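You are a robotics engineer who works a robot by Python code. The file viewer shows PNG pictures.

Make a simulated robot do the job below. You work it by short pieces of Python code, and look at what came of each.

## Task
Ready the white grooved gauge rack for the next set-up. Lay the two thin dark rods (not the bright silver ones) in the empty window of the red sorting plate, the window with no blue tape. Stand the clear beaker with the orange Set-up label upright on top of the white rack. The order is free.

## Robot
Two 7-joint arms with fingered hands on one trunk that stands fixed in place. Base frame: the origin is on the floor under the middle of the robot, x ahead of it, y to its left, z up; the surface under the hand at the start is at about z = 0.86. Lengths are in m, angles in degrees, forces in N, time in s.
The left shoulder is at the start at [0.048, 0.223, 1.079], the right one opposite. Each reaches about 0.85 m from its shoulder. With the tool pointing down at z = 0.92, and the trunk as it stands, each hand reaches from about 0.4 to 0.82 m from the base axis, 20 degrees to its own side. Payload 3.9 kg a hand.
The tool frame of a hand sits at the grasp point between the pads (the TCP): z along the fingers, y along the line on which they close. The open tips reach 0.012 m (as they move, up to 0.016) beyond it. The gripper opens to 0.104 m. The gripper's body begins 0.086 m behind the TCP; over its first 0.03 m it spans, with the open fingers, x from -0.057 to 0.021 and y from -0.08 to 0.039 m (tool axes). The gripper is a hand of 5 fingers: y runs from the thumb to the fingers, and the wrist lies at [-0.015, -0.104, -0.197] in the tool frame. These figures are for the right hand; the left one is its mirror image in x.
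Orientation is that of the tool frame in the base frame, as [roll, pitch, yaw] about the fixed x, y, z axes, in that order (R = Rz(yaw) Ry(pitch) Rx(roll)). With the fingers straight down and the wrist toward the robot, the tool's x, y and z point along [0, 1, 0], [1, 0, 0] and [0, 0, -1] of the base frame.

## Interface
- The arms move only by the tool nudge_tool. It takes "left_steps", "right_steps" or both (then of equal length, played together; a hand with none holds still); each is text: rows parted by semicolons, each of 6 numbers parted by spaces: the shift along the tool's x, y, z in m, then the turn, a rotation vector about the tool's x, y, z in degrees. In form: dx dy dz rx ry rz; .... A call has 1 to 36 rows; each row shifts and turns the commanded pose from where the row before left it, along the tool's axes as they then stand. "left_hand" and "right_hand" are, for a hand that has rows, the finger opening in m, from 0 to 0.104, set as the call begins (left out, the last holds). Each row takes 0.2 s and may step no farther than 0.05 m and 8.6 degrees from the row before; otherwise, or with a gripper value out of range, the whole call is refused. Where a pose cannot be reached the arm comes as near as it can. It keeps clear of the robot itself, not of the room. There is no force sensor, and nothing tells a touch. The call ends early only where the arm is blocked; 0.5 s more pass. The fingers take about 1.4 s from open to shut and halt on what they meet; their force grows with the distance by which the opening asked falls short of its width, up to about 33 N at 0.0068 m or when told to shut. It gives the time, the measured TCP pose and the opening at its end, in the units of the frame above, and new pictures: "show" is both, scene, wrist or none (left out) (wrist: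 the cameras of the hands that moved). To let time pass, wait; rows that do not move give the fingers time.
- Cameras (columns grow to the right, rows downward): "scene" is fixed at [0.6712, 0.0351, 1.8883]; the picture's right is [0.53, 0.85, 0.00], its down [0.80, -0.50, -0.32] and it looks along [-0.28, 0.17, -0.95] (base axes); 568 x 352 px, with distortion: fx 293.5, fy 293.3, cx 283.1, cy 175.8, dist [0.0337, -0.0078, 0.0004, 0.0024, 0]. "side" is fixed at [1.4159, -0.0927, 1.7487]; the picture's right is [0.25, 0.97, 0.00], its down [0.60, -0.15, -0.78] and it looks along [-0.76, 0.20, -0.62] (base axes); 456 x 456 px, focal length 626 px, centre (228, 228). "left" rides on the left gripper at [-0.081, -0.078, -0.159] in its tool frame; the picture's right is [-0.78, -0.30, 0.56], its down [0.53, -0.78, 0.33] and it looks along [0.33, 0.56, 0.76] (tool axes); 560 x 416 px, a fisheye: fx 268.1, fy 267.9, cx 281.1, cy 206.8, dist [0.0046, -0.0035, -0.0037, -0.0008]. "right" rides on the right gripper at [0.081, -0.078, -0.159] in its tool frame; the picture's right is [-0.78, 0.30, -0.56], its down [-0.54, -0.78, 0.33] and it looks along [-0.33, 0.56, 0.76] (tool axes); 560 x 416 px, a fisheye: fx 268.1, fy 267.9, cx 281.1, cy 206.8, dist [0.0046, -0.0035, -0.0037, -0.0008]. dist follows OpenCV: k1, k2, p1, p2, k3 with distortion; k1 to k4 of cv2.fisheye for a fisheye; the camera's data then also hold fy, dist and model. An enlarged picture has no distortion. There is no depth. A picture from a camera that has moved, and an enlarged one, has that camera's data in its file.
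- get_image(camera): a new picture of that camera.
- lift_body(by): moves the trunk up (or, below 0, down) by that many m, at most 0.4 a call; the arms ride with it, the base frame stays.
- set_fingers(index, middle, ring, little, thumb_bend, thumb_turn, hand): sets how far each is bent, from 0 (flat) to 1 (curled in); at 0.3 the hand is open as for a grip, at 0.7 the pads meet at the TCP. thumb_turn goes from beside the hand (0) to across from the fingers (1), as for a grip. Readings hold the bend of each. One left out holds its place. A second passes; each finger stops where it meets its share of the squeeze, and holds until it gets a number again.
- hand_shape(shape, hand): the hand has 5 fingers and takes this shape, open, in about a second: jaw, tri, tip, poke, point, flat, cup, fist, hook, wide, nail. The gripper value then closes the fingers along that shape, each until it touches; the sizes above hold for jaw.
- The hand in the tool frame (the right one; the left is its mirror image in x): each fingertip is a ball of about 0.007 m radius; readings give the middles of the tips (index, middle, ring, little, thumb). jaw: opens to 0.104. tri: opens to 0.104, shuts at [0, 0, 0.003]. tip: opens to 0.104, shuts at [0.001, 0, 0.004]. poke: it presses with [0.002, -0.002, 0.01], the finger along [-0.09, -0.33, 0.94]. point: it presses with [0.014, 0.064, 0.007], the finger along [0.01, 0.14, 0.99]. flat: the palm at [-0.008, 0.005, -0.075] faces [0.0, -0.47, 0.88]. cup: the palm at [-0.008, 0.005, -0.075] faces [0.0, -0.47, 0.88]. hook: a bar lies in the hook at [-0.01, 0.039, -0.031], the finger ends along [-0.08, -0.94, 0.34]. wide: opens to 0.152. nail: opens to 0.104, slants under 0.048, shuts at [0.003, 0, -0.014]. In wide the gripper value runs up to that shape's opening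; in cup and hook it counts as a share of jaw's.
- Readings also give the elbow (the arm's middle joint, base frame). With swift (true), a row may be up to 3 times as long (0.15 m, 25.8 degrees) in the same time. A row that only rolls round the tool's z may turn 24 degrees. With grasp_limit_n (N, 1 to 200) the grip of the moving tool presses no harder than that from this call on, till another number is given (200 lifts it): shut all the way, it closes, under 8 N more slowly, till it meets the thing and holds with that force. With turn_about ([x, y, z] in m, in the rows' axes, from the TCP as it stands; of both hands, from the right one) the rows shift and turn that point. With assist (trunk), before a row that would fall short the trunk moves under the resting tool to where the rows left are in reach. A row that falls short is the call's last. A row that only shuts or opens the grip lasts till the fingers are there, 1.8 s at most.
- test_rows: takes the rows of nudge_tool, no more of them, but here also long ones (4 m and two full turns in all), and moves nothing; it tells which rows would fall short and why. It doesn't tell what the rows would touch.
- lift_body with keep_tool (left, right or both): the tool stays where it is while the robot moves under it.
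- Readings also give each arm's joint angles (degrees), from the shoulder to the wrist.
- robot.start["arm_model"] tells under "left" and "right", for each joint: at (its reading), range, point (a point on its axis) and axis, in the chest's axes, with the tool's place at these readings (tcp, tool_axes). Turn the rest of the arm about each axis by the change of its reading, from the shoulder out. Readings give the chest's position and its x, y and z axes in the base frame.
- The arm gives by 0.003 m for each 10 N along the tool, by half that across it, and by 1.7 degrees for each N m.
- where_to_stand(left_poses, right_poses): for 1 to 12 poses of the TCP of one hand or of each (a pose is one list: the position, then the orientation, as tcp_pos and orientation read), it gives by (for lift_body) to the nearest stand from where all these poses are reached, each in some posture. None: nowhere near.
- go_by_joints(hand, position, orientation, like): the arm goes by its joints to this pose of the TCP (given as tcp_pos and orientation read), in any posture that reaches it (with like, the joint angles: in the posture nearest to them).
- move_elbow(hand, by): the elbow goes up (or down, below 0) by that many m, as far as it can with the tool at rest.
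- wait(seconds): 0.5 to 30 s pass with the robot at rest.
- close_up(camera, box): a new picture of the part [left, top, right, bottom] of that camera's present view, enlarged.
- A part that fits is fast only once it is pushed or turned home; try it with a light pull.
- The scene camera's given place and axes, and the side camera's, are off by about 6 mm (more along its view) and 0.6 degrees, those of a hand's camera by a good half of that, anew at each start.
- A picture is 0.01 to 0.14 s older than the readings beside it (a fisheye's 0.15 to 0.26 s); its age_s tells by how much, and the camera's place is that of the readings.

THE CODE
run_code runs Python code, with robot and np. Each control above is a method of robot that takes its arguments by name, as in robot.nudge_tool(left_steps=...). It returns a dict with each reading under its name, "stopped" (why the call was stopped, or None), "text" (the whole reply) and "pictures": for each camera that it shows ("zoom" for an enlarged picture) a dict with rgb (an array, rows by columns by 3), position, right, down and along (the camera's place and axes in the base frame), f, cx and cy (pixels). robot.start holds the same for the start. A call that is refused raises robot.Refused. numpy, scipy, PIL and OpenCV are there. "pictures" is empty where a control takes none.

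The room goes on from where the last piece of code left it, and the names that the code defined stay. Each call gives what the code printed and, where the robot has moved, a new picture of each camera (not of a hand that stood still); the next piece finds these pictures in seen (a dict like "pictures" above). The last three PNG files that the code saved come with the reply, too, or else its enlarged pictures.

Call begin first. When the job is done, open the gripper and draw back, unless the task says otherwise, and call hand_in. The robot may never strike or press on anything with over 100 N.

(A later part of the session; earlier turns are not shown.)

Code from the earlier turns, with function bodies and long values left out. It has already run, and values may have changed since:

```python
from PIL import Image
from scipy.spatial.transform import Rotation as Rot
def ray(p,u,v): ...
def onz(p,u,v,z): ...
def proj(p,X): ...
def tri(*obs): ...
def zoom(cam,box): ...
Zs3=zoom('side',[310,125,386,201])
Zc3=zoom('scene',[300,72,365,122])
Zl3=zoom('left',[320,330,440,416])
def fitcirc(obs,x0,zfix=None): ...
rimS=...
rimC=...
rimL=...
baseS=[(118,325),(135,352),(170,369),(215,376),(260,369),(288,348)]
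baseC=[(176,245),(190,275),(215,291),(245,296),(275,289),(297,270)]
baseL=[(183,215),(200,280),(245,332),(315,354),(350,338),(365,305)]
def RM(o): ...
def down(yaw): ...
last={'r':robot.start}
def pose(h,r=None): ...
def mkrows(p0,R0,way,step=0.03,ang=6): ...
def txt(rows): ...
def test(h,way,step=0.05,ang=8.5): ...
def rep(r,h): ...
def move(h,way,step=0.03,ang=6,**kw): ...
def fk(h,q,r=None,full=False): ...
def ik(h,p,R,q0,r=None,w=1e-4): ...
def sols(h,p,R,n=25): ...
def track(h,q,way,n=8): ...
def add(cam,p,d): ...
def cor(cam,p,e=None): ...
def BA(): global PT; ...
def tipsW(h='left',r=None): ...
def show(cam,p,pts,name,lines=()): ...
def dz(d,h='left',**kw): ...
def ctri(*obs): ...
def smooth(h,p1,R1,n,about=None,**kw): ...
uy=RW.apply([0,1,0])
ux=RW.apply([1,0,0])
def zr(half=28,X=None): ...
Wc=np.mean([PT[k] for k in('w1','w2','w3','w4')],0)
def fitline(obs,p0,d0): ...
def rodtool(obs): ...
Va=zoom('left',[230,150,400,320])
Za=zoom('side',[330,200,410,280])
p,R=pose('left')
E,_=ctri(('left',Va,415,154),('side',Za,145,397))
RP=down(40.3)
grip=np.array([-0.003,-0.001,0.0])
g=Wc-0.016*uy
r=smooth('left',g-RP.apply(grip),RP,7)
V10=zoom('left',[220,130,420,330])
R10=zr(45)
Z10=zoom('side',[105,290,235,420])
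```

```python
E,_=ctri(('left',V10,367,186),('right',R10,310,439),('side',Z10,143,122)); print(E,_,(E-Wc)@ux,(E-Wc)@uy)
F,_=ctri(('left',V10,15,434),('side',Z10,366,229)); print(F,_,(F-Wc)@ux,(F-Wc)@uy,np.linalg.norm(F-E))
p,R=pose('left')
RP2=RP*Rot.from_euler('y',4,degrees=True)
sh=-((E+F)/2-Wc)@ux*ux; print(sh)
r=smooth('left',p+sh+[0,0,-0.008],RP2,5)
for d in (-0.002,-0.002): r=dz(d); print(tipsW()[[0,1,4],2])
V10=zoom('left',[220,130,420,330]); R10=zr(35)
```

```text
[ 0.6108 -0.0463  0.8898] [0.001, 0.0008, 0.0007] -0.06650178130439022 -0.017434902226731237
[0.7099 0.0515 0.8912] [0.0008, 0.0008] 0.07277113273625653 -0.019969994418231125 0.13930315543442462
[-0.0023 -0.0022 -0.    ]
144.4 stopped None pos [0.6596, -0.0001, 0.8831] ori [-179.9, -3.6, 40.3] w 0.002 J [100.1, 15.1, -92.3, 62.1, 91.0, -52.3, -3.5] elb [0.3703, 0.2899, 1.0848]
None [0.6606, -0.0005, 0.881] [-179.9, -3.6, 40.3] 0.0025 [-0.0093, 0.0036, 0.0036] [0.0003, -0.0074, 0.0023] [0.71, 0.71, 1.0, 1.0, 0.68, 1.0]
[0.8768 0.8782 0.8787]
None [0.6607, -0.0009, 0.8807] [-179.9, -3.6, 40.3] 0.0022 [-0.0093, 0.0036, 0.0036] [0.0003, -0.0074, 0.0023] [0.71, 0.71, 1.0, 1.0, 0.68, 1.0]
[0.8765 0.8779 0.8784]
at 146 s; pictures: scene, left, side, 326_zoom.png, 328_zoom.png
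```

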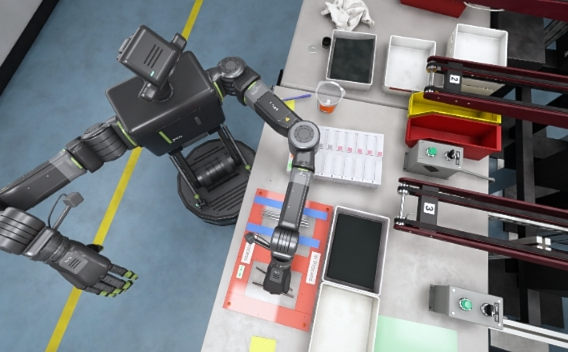

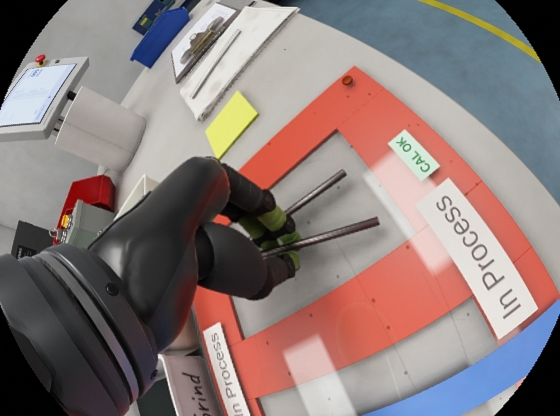

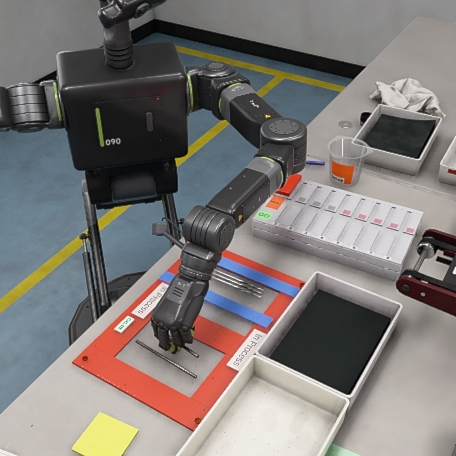

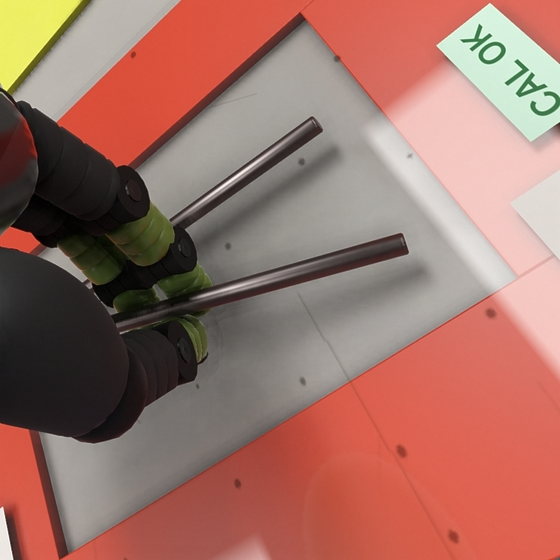

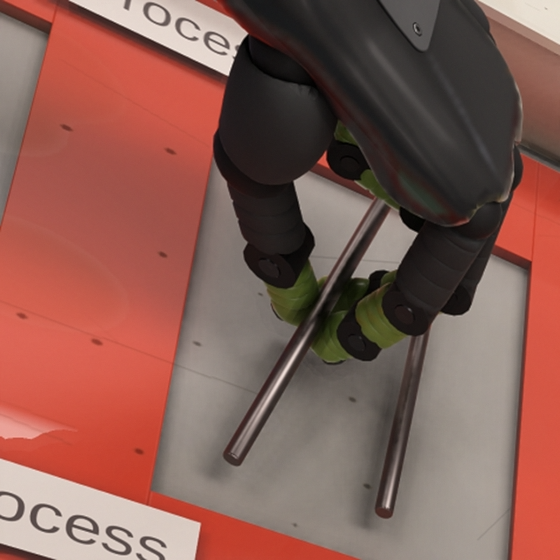

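```python
Z10=zoom('side',[105,290,235,420])
E,_=ctri(('left',V10,405,244),('right',R10,233,459)); print(E,_,(E-Wc)@ux,(E-Wc)@uy)
p,R=pose('left'); print(R.inv().apply(E-p))
Pq,dq=fitline([('left',V10,[(405,244),(120,325)]),('right',R10,[(233,459),(381,208)])],E,ux); print(Pq,dq)
F=Pq+0.138*dq; print(F,(F-Wc)@ux,(F-Wc)@uy,R.inv().apply(F-p))
```

```text
[ 0.598  -0.0347  0.8698] [0.0005, 0.0005] -0.06781361110999824 -0.034696355200416376
[-0.0703 -0.0148  0.0065]
[ 0.0001 -0.     -0.0001 -0.    ]
[ 0.5978 -0.0348  0.8706] [0.8613 0.46   0.2155]
[0.7167 0.0287 0.9003] 0.06190793017193011 0.0011994056183570487 [ 0.0629  0.0136 -0.0157]
at 146 s; pictures: 330_zoom.png
```

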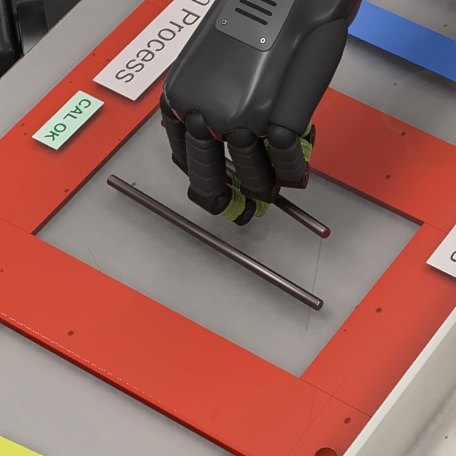

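```python
ims=[]
for w in (0.005,0.009):
    r=robot.nudge_tool(left_steps='0 0 0 0 0 0',left_hand=w); r=robot.wait(seconds=1.0); last['r']=r; print(r['left_width'],r['left_fingertips'],r['left_tcp_pos'])
    ims.append(zr(35)['rgb'])
Image.fromarray(np.hstack(ims)).save('a.png')
V10=zoom('left',[220,130,420,330]); Image.fromarray(V10['rgb']).save('b.png')
```

```text
0.0037 [[-0.009, 0.0117, 0.0036], [0.0091, 0.0098, 0.0041], [0.0251, -0.007, -0.0551], [0.0357, -0.0082, -0.0608], [0.0, -0.0117, 0.0043]] [0.6605, -0.0016, 0.8825]
0.01 [[-0.0096, 0.011, 0.0039], [0.0088, 0.0108, 0.0039], [0.0251, -0.007, -0.0551], [0.0357, -0.0082, -0.0608], [-0.0009, -0.0127, 0.003]] [0.6598, -0.0005, 0.8822]
at 150 s; pictures: scene, left, side, a.png, b.png
```

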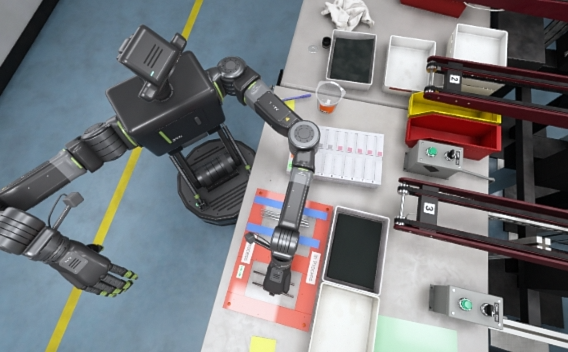

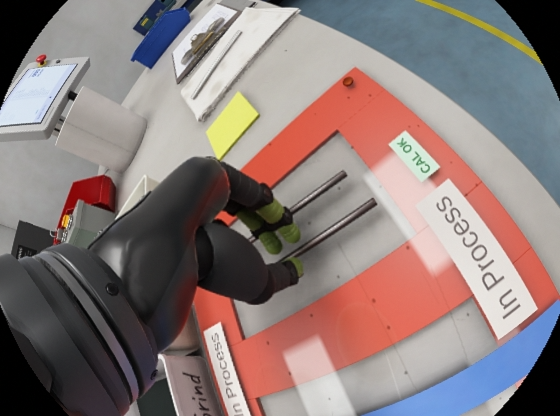

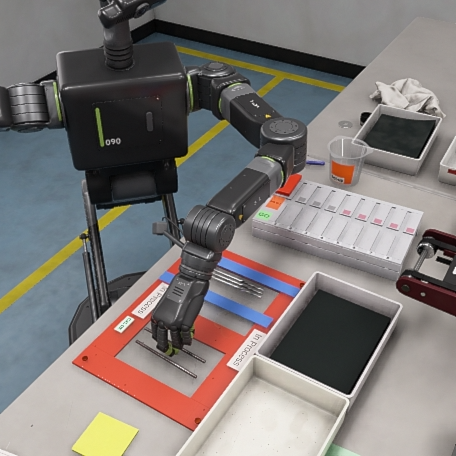

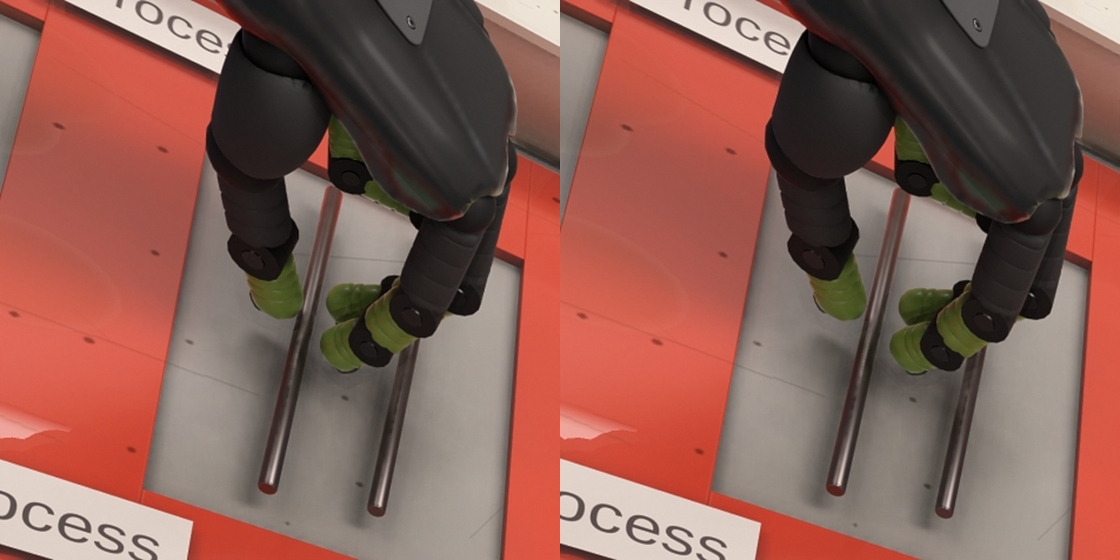

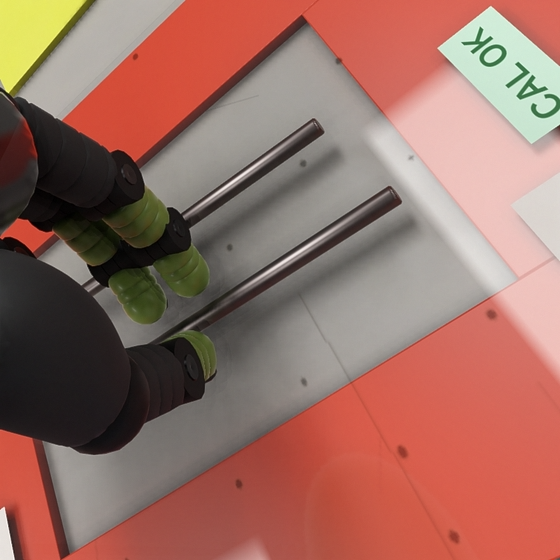

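```python
p,R=pose('left')
r=move('left',[(p+[0,0,0.02],None)],step=0.005)
r=smooth('left',[0.60,0.15,1.02],down(75),14)
V11=robot.get_image(camera='left')['pictures']['left']
c=proj(cor('left',V11),Wc)[0]; print(c)
V11=zoom('left',[c[0]-70,max(0,c[1]-70),c[0]+70,max(0,c[1]-70)+140]); R11=zr(45,X=[Wc]); Z11=zoom('side',[105,300,235,420])
```

```text
151.7 stopped None pos [0.6581, -0.0003, 0.8982] ori [-179.9, -3.8, 40.2] w 0.01 J [101.2, 15.0, -91.2, 61.9, 91.4, -54.1, -3.7] elb [0.3724, 0.2909, 1.0894]
154.9 stopped None pos [0.6005, 0.1491, 1.0208] ori [179.7, -0.1, 75.0] w 0.01 J [119.3, 38.9, -95.5, 89.7, 83.9, -68.1, 38.9] elb [0.2986, 0.4131, 1.1698]
[404.4933 152.4305]
at 155 s; pictures: scene, left, side, 345_zoom.png, 347_zoom.png, 348_zoom.png
```

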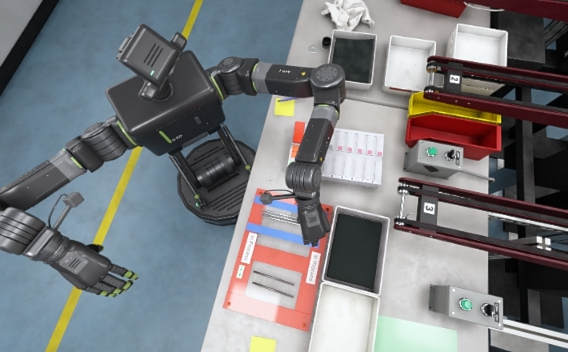

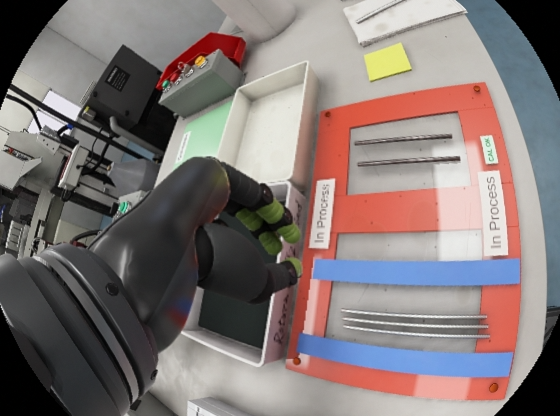

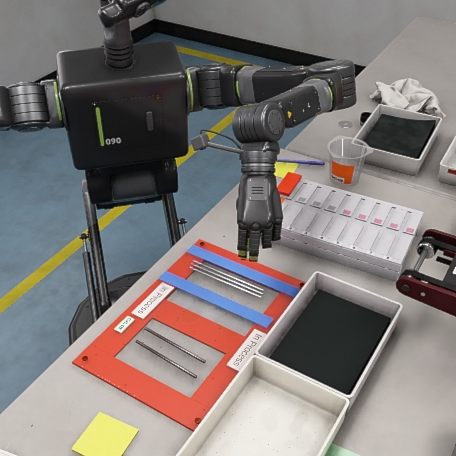

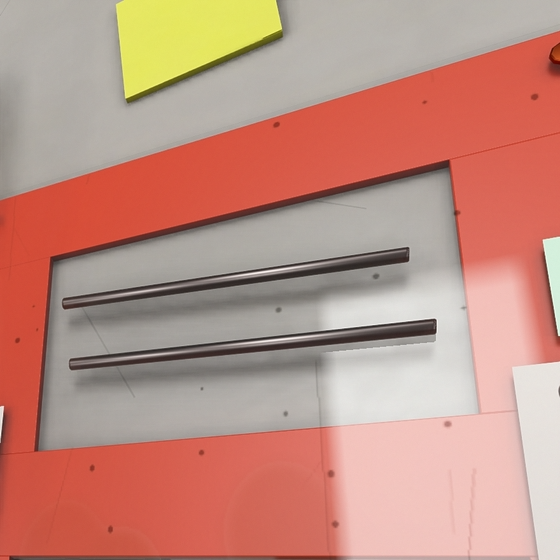

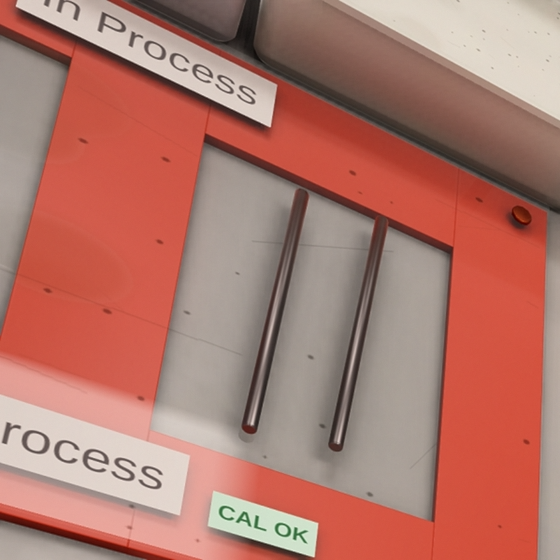

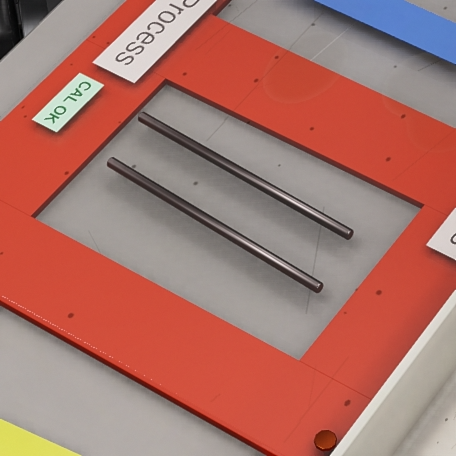

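```python
for n,a,b,c in [('A n',(409,254),(335,447),(110,162)),('A f',(64,303),(381,219),(319,288)),('B n',(436,326),(249,429),(141,117)),('B f',(71,364),(302,192),(350,235))]:
    X,_=ctri(('left',V11,*a),('right',R11,*b),('side',Z11,*c)); print(n,X,_,round((X-Wc)@ux,4),round((X-Wc)@uy,4))
print(fitcirc([(cor('side',Zs3),rimS),(cor('scene',Zc3),rimC),(cor('left',Zl3),rimL)],[0.25,0.5,0.97,0.04]))
print(fitcirc([(cor('side',Zs3),baseS),(cor('scene',Zc3),baseC),(cor('left',Zl3),baseL)],[0.25,0.5,0.87,0.03]))
test('left',[([0.42,0.42,1.05],down(75)),([0.217,0.513,1.05],down(57)),([0.217,0.513,0.94],None),([0.217,0.513,1.02],None),([0.42,0.42,1.02],down(70)),([0.42,0.42,0.99],None)])
q=track('left',np.array(last['r']['left_joint angles']),[([0.42,0.42,1.05],down(75)),([0.217,0.513,1.05],down(57)),([0.217,0.513,0.94],None)])
```

```text
A n [ 0.6292 -0.0688  0.872 ] [0.0008, 0.0007, 0.0007] -0.0687 0.0115
A f [0.7358 0.0207 0.8725] [0.0013, 0.0013, 0.0002] 0.0702 0.0202
B n [ 0.6017 -0.0486  0.8717] [0.0007, 0.0007, 0.0008] -0.0747 -0.022
B f [0.7072 0.0425 0.8722] [0.0011, 0.001, 0.0003] 0.0646 -0.0153
(array([0.2156, 0.5116, 0.9514, 0.0446]), np.float64(0.0012045130708549373))
(array([0.2159, 0.5119, 0.8593, 0.0352]), np.float64(0.0012917747607340963))
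23 every row is in reach
left fingertips at the last pose, as now bent (base frame): [[0.427, 0.408, 0.985], [0.433, 0.425, 0.985], [0.422, 0.446, 1.044], [0.425, 0.457, 1.05], [0.408, 0.425, 0.986]]
[126.  65. -95. 106.  90. -73.  28.] 0.0 [0.1877 0.509  1.145 ]
[139.  88. -99. 108.  98. -83.   7.] 0.0 [0.0759 0.5464 1.0938]
[123. 103. -75. 111. 108. -93. -11.] 0.0 [-0.0043  0.5431  1.0552]
[ 126.  115.  -70.  106.  116. -107.  -29.] 0.0 [-0.0597  0.5254  1.0244]
[ 127.  122.  -79.  111.  114. -100.  -35.] 0.0 [-0.0877  0.5095  1.0032]
[128. 127. -88. 114. 110. -94. -40.] 0.0 [-0.1089  0.4933  0.9852]
at 155 s; pictures: scene, side
```

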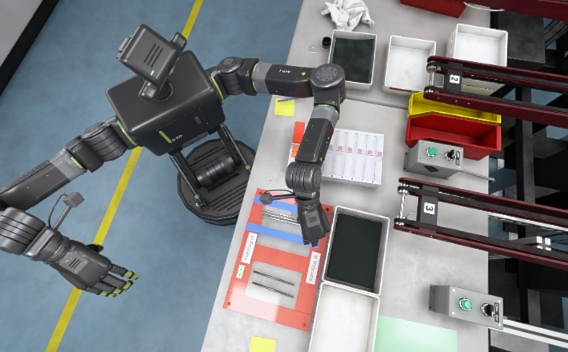

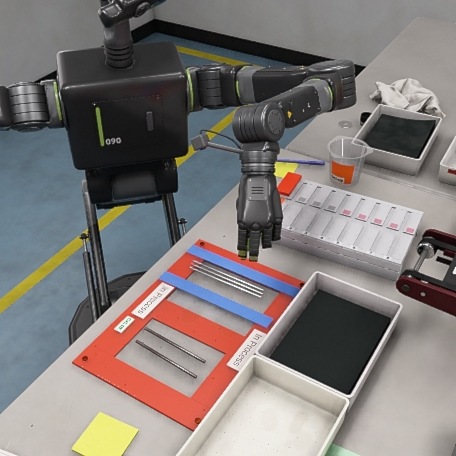

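```python
r=smooth('left',[0.55,0.15,1.06],down(57),8)
r=robot.hand_shape(shape='wide',hand='left'); last['r']=r; print(r['left_width'],r['left_fingertips'])
r=robot.nudge_tool(left_steps='0 0 0 0 0 0',left_hand=0.088,grasp_limit_n=6); r=robot.wait(seconds=0.8); last['r']=r; print(r['left_width'],r['left_fingertips'],r['left_bend'])
p,R=pose('left')
Rw=robot.get_image(camera='right')['pictures']['right']; print(proj(cor('right',Rw),p))
Zw=zoom('side',[180,140,310,270]); Cw=zoom('scene',[250,170,350,260])
Rw=zr(45,X=[p+[0,0,0.02]])
```

```text
156.8 stopped None pos [0.5505, 0.1494, 1.0603] ori [179.9, 0.5, 57.2] w 0.01 J [120.4, 44.6, -88.5, 94.2, 95.6, -70.6, 20.1] elb [0.2769, 0.4383, 1.1688]
0.1486 [[-0.0067, 0.0809, -0.0143], [0.0117, 0.0817, -0.0115], [0.0286, 0.0744, -0.0109], [0.046, 0.0692, -0.0276], [0.0014, -0.0811, -0.0136]]
0.0886 [[-0.006, 0.0511, 0.004], [0.0111, 0.0502, 0.0038], [0.0264, 0.0511, -0.0003], [0.0418, 0.0481, -0.015], [0.0001, -0.052, 0.0022]] [0.36, 0.36, 0.36, 0.39, 0.36, 0.98]
[[122.3   -17.017]]
at 160 s; pictures: scene, left, side, 358_zoom.png, 359_zoom.png, 361_zoom.png
```

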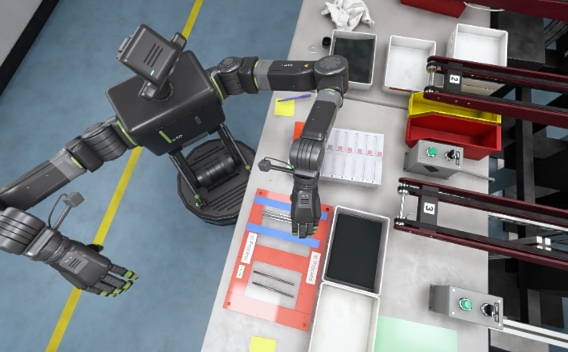

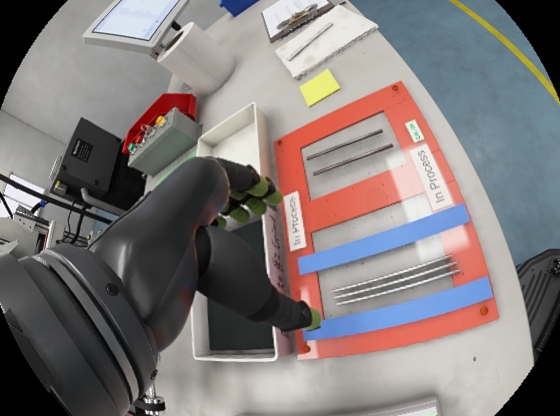

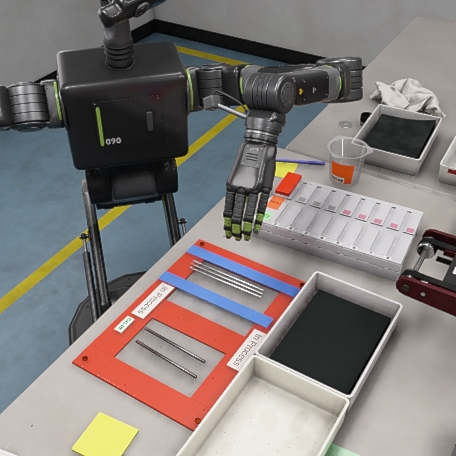

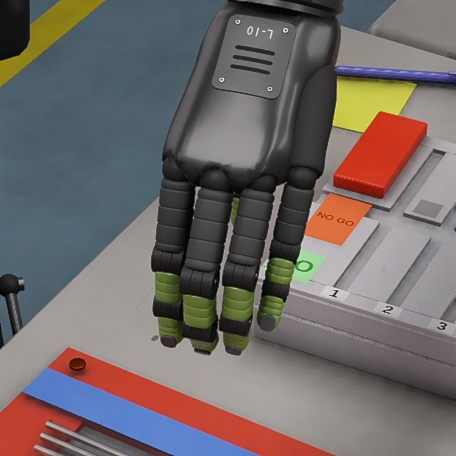

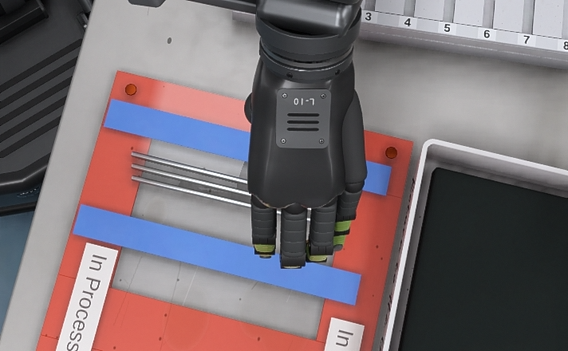

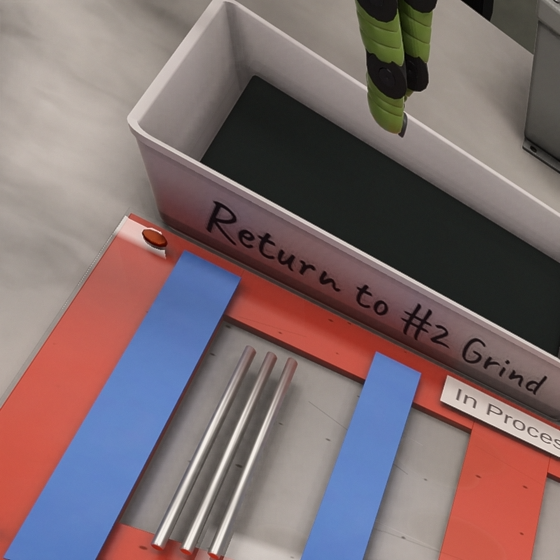

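```python
r=smooth('left',[0.45,0.36,1.0],down(140),22)
p,R=pose('left')
Zw=zoom('side',[275,130,385,240]); Vw=zoom('left',[180,140,380,370])
```

```text
165.1 stopped None pos [0.4502, 0.3627, 1.002] ori [179.7, 0.0, 139.7] w 0.0886 J [128.7, 67.3, -101.7, 119.8, 71.0, -104.6, 94.6] elb [0.1778, 0.5197, 1.1438]
at 165 s; pictures: scene, left, side, 365_zoom.png, 366_zoom.png
```

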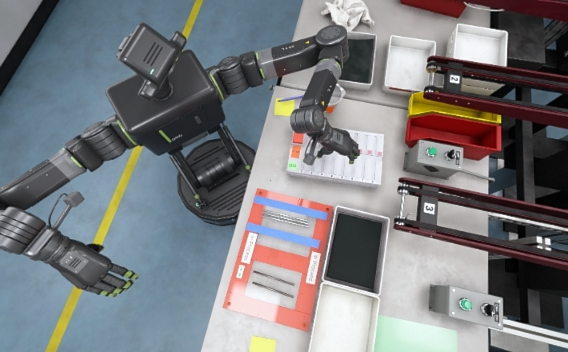

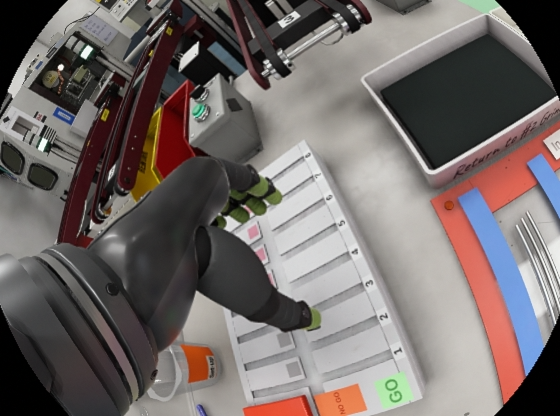

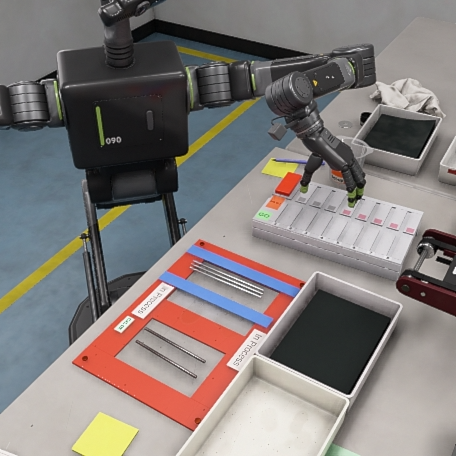

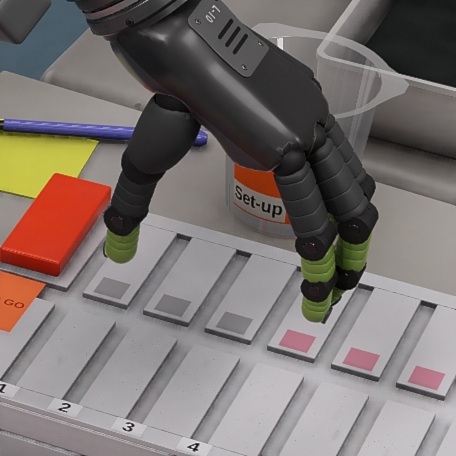

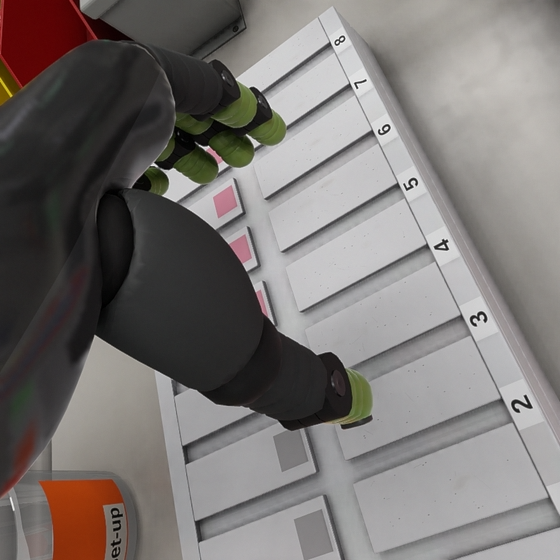

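```python
for n,a,b in [('tIP',(338,381),(121,224)),('ttip',(350,400),(122,250)),('iDIP',(262,100),(317,291)),('itip',(268,128),(317,310)),('iPIP',(226,76),(314,246))]:
    X,_=ctri(('left',Vw,*a),('side',Zw,*b)); print(n,_,R.inv().apply(X-p))
BK=np.array([0.2157,0.5117,0.9514])
r=robot.nudge_tool(left_steps='0 0 0 0 0 0',left_hand=0.135); last['r']=r
r=smooth('left',[0.36,0.44,1.04],down(90),14)
r=smooth('left',[BK[0],BK[1],1.02],down(57),14); print(r['left_width'],r['left_fingertips'])
Vk=zoom('left',[200,170,440,410]); Zk=zoom('side',[295,100,395,200]); Ck=zoom('scene',[285,55,375,135])
```

```text
tIP [0.0013, 0.0013] [-0.0103 -0.0513 -0.0163]
ttip [0.0014, 0.0014] [-0.0008 -0.0528  0.0058]
iDIP [0.0011, 0.0011] [-0.0157  0.0518 -0.0109]
itip [0.0003, 0.0003] [-0.0071  0.0516  0.0055]
iPIP [0.0015, 0.0015] [-0.0174  0.0475 -0.0365]
170.3 stopped None pos [0.3599, 0.4399, 1.0379] ori [179.8, -0.1, 90.2] w 0.1353 J [136.4, 97.7, -89.6, 120.2, 90.4, -91.5, 22.6] elb [0.0335, 0.5515, 1.0567]
173.9 stopped None pos [0.2167, 0.5114, 1.0206] ori [-179.6, 0.3, 57.0] w 0.1353 J [128.1, 118.1, -75.2, 109.8, 114.8, -104.2, -30.5] elb [-0.0723, 0.5199, 1.0107]
0.1353 [[-0.0064, 0.0746, -0.0071], [0.0112, 0.0749, -0.0055], [0.0277, 0.0755, -0.0102], [0.0435, 0.0713, -0.0301], [0.0, -0.0749, -0.0074]]
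at 174 s; pictures: scene, left, side, 373_zoom.png, 374_zoom.png, 375_zoom.png
```

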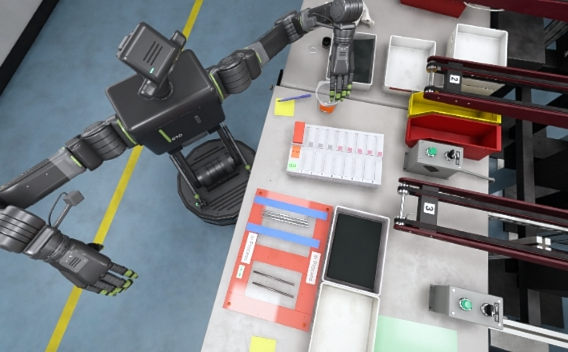

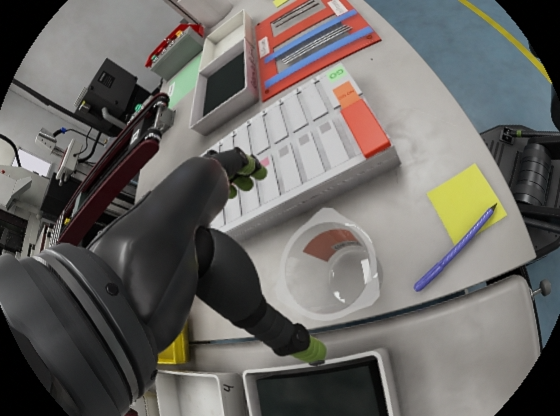

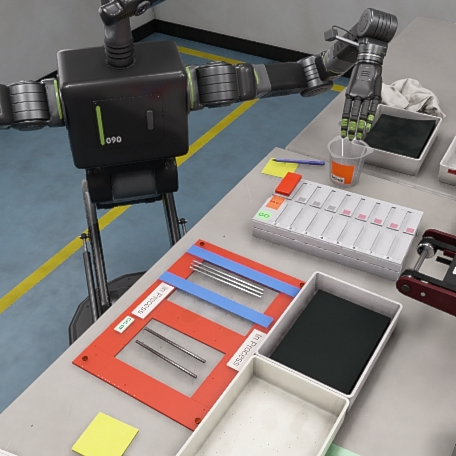

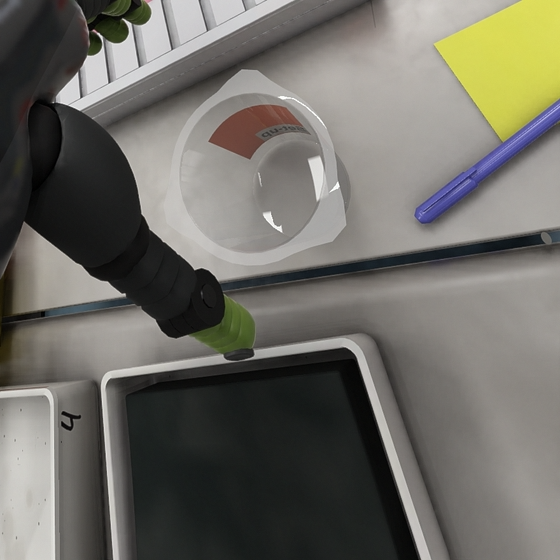

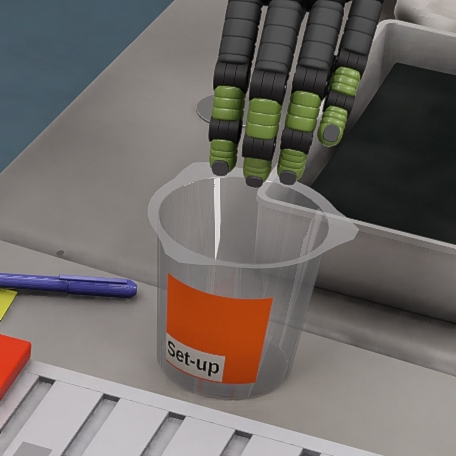

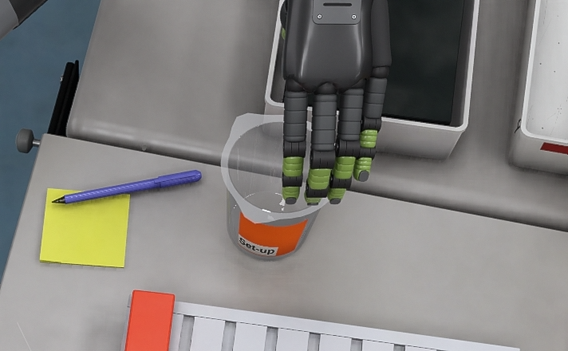

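```python
rimK=[(181,170),(190,130),(215,103),(250,92),(285,101),(313,130),(324,170),(318,210),(290,240),(250,252),(210,240),(188,208)]
rimZ=[(159,213),(170,192),(200,178),(240,176),(285,187),(318,208),(327,228),(315,248),(280,260),(235,259),(195,248),(168,231)]
x,err=fitcirc([(cor('left',Vk),rimK),(cor('side',Zs3),rimS),(cor('scene',Zc3),rimC),(cor('left',Zl3),rimL)],[0.25,0.5,0.97,0.04]);print(x,err)
x2,err=fitcirc([(cor('left',Vk),rimK),(cor('side',Zs3),rimS)],[0.25,0.5,0.97,0.04]);print(x2,err)
p,R=pose('left')
for uv in [(243,69),(258,71),(222,88),(195,108),(178,140),(167,195),(170,222),(200,250),(245,265),(290,257),(332,242),(346,225),(340,185),(333,140),(310,105),(280,88)]:
    X=onz(cor('left',Vk),*uv,x2[2])-np.r_[x2[:3]]; T=R.inv().apply(X); print(uv,round(np.hypot(*X[:2]),4),round(np.degrees(np.arctan2(X[1],X[0]))),T[:2])
```

```text
[0.2156 0.5118 0.9513 0.0447] 0.0013390248613400699
[0.2155 0.5117 0.9513 0.0448] 0.0012797945652618797
(243, 69) 0.0605 -56 [-0.0238  0.0557]
(258, 71) 0.0581 -66 [-0.0316  0.0488]
(222, 88) 0.0525 -40 [-0.0061  0.0522]
(195, 108) 0.0529 -15 [0.0163 0.0503]
(178, 140) 0.0512 11 [0.0355 0.0369]
(167, 195) 0.056 49 [0.0554 0.0081]
(170, 222) 0.0594 64 [ 0.0589 -0.0077]
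(200, 250) 0.0541 91 [ 0.0451 -0.0299]
(245, 265) 0.0516 122 [ 0.0221 -0.0467]
(290, 257) 0.052 150 [-0.0028 -0.0519]
(332, 242) 0.0592 173 [-0.0255 -0.0534]
(346, 225) 0.0605 -177 [-0.0354 -0.0491]
(340, 185) 0.0525 -160 [-0.0421 -0.0314]
(333, 140) 0.0511 -134 [-0.0501 -0.0099]
(310, 105) 0.0505 -108 [-0.0487  0.0131]
(280, 88) 0.0497 -84 [-0.0386  0.0314]
at 174 s; pictures: none, as the robot has not moved
```

```python
BK=np.array([0.2155,0.5117,0.9513]); RK=down(60)
t=BK-RK.apply([0.005,0,-0.011])
r=smooth('left',t+[0,0,0.035],RK,7,left_hand=0.128,grasp_limit_n=8)
r=smooth('left',t,RK,7)
r=robot.wait(seconds=0.5); last['r']=r; p,R=pose('left'); print(R.inv().apply(BK-p),r['left_fingertips'])
Vk=zoom('left',[190,130,430,370]); Zk=zoom('side',[300,105,390,195])
```

```text
175.6 stopped None pos [0.2133, 0.5071, 0.9757] ori [-179.9, -0.1, 59.6] w 0.1279 J [122.4, 125.4, -79.1, 115.1, 113.6, -94.3, -34.0] elb [-0.1091, 0.5001, 1.0053]
177.4 stopped None pos [0.2123, 0.5057, 0.9391] ori [179.9, 0.0, 60.1] w 0.1279 J [122.1, 129.1, -85.3, 117.1, 111.0, -89.1, -37.4] elb [-0.1261, 0.4907, 0.9952]
[ 0.0068 -0.0001 -0.012 ] [[-0.0058, 0.0701, -0.0057], [0.0108, 0.0711, -0.003], [0.0268, 0.0728, -0.0069], [0.0433, 0.0677, -0.0279], [0.0, -0.0713, -0.0048]]
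at 178 s; pictures: scene, left, side, 382_zoom.png, 383_zoom.png
```

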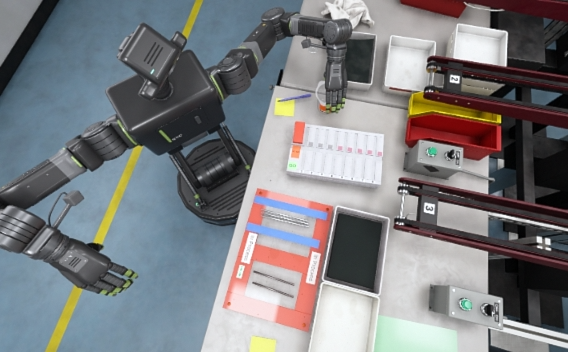

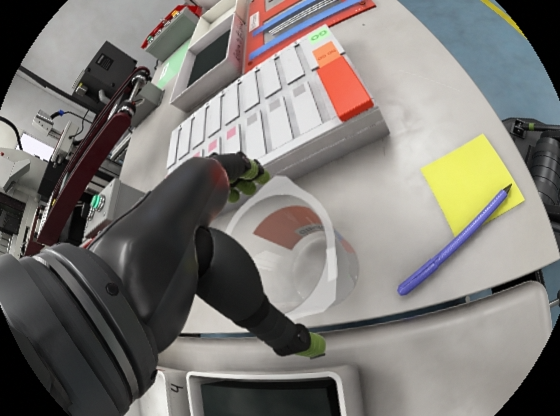

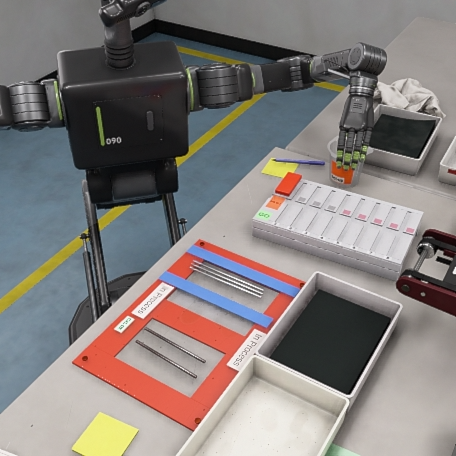

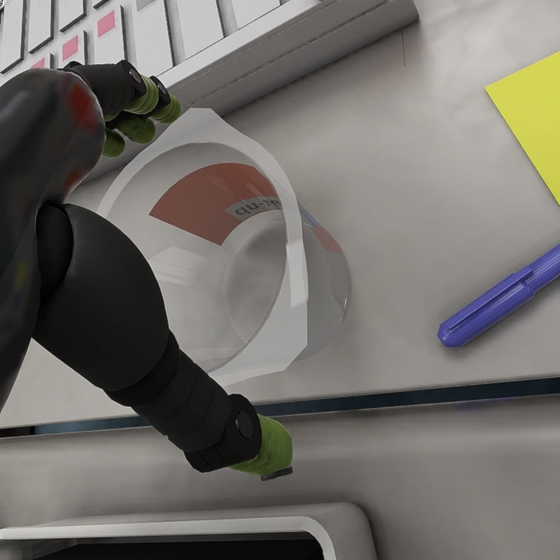

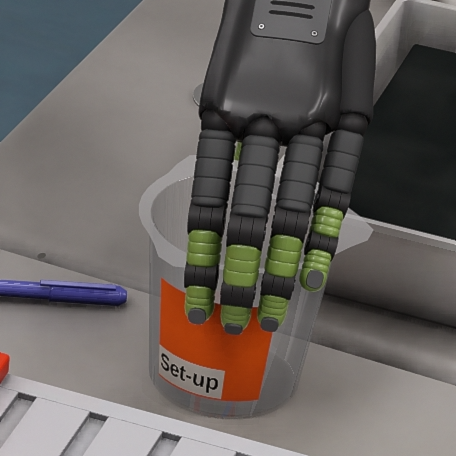

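```python
r=robot.nudge_tool(left_steps='0.001 0 0 0 0 0; 0 0 0 0 0 0',left_hand=0.112,grasp_limit_n=8); r=robot.wait(seconds=0.5); last['r']=r; print(r['left_width'],r['left_bend'],r['left_fingertips'])
r=robot.set_fingers(index=0.43,middle=0.43,ring=0.43,thumb_bend=0.43,hand='left'); last['r']=r; print(r['left_width'],r['left_bend'],r['left_fingertips'])
r=robot.wait(seconds=0.8); last['r']=r; rep(r,'left'); print(r['left_bend'],r['left_fingertips'])
Vk2=zoom('left',[190,130,430,370]); Zk2=zoom('side',[300,105,390,195])
```

```text
0.1128 [0.29, 0.28, 0.27, 0.25, 0.38, 0.97] [[-0.0059, 0.0623, 0.0002], [0.0109, 0.0629, 0.0021], [0.0264, 0.0639, -0.0021], [0.0434, 0.06, -0.0217], [-0.0002, -0.0627, 0.0007]]
0.099 [0.31, 0.39, 0.39, 0.25, 0.38, 0.96] [[-0.0065, 0.0599, 0.0016], [0.011, 0.0479, 0.0041], [0.0282, 0.0469, 0.0008], [0.0434, 0.06, -0.0217], [-0.0042, -0.0556, 0.0015]]
181.3 stopped None pos [0.2136, 0.5087, 0.9391] ori [179.9, 0.0, 60.1] w 0.1 J [122.0, 128.9, -85.1, 116.6, 111.2, -89.3, -37.6] elb [-0.1241, 0.4925, 0.9975]
[0.3, 0.39, 0.41, 0.25, 0.37, 0.96] [[-0.0065, 0.0599, 0.0016], [0.0105, 0.0465, 0.0038], [0.0277, 0.0445, 0.0014], [0.0434, 0.06, -0.0217], [-0.0042, -0.0556, 0.0015]]
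at 181 s; pictures: scene, left, side, 389_zoom.png, 390_zoom.png
```

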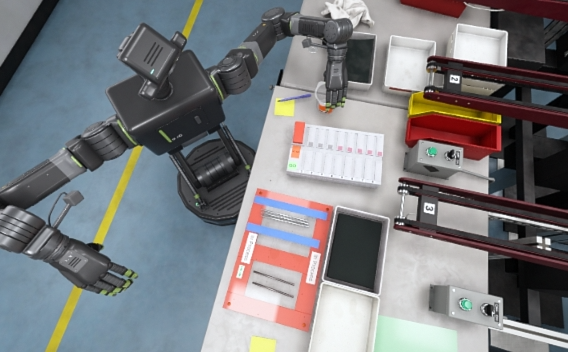

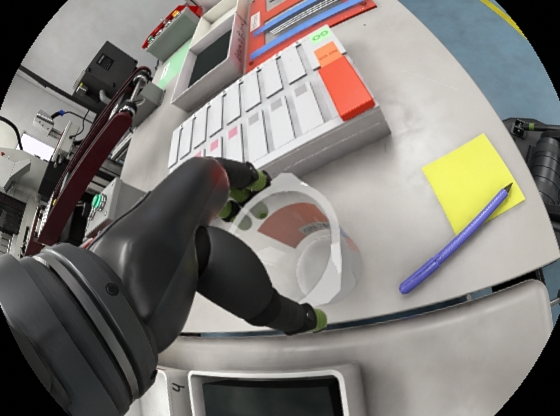

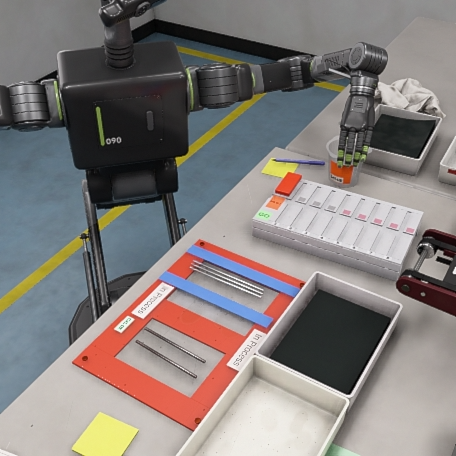

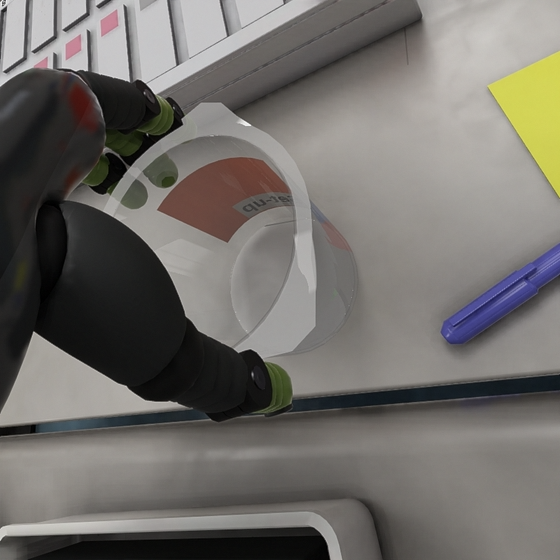

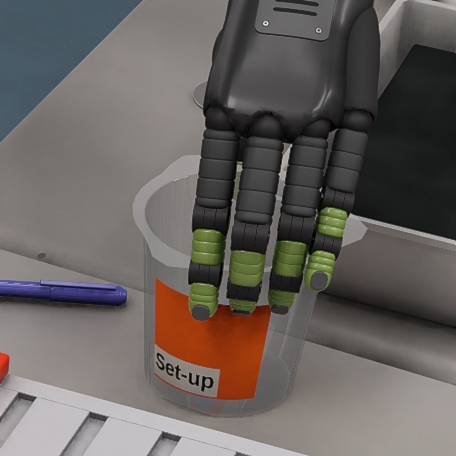

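```python
p,R=pose('left')
r=move('left',[(p+[0,0,0.012],None)],step=0.003); print(r['left_bend'],r['left_fingertips'])
Vk3=zoom('left',[190,130,430,370]); Zk3=zoom('side',[300,105,390,195])
r=robot.wait(seconds=4); last['r']=r; print(r['left_bend'],r['left_fingertips'])
Vk4=zoom('left',[190,130,430,370]); Zk4=zoom('side',[300,105,390,195])
Image.fromarray(np.hstack([Vk3['rgb'],Vk4['rgb']])).save('a.png');Image.fromarray(np.hstack([Zk3['rgb'],Zk4['rgb']])).save('b.png')
```

```text
182.6 stopped None pos [0.2135, 0.5085, 0.9511] ori [179.9, 0.0, 60.1] w 0.099 J [121.9, 127.7, -82.0, 116.1, 112.5, -91.3, -36.1] elb [-0.1191, 0.4924, 0.9996]
[0.31, 0.39, 0.41, 0.25, 0.37, 0.96] [[-0.0068, 0.059, 0.0021], [0.0105, 0.0465, 0.0038], [0.0269, 0.0443, 0.0004], [0.0434, 0.06, -0.0217], [-0.0042, -0.0556, 0.0015]]
[0.31, 0.39, 0.41, 0.25, 0.37, 0.96] [[-0.0068, 0.059, 0.0021], [0.0105, 0.0465, 0.0038], [0.0269, 0.0443, 0.0004], [0.0434, 0.06, -0.0217], [-0.0042, -0.0556, 0.0015]]
at 187 s; pictures: scene, left, side, a.png, b.png
```

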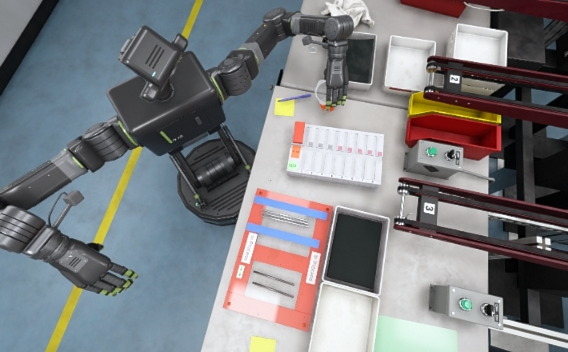

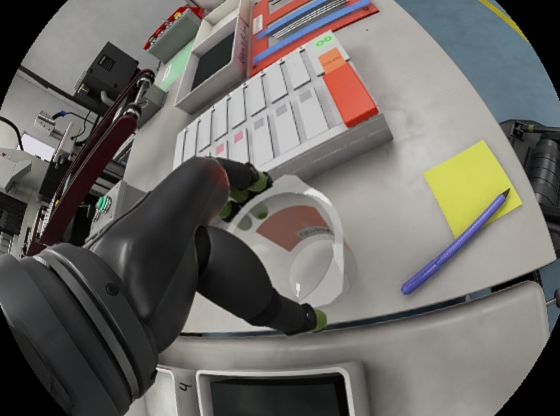

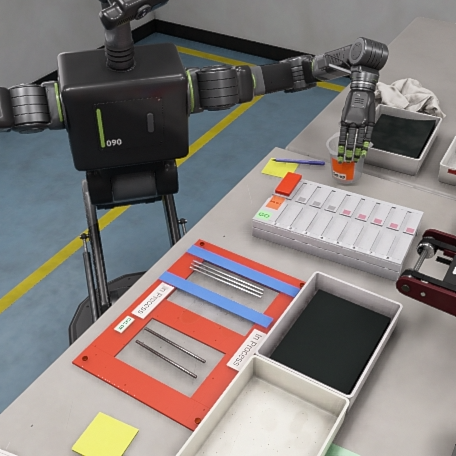

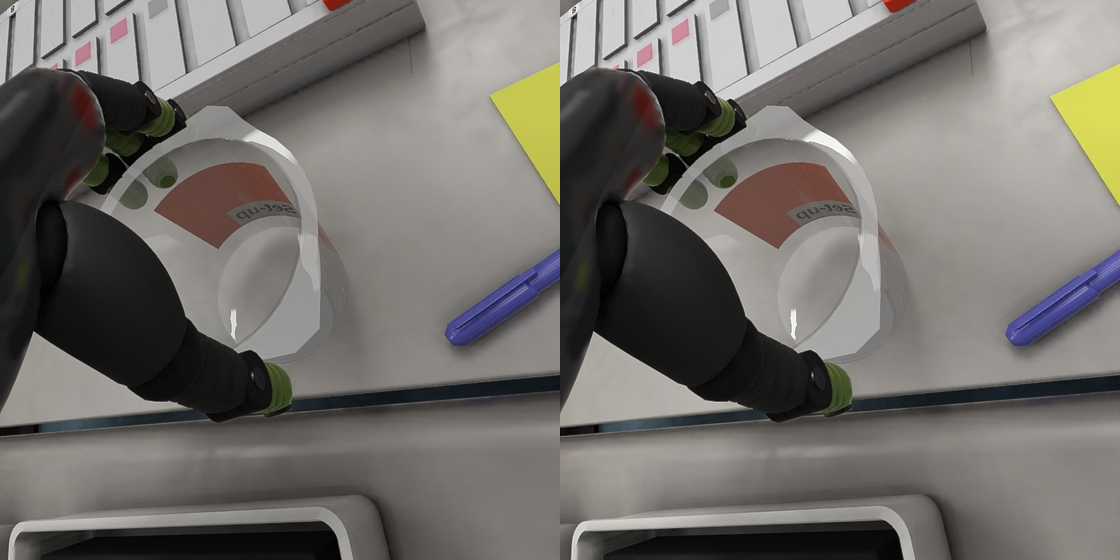

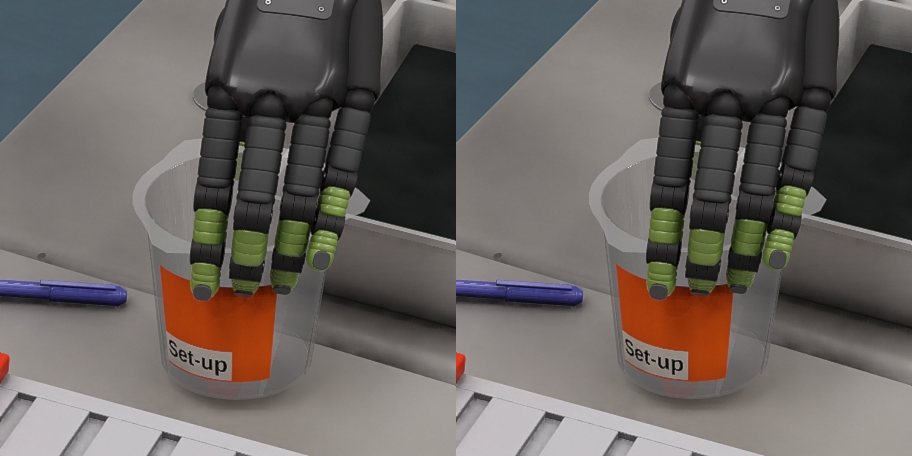

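```python
p,R=pose('left')
r=smooth('left',p+[0,0,0.06],None,12); print(r['left_bend'],r['left_fingertips'])
Vk5=zoom('left',[190,130,430,370]); Zk5=zoom('side',[300,85,390,175])
```

```text
189.4 stopped None pos [0.213, 0.5093, 1.0121] ori [179.9, 0.0, 60.1] w 0.0989 J [120.2, 121.4, -70.4, 111.9, 116.7, -99.0, -30.1] elb [-0.0937, 0.5126, 1.0164]
[0.31, 0.39, 0.41, 0.25, 0.37, 0.96] [[-0.0068, 0.059, 0.0021], [0.0105, 0.0465, 0.0038], [0.0269, 0.0443, 0.0004], [0.0434, 0.06, -0.0217], [-0.0042, -0.0556, 0.0015]]
at 189 s; pictures: scene, left, side, 401_zoom.png, 402_zoom.png
```

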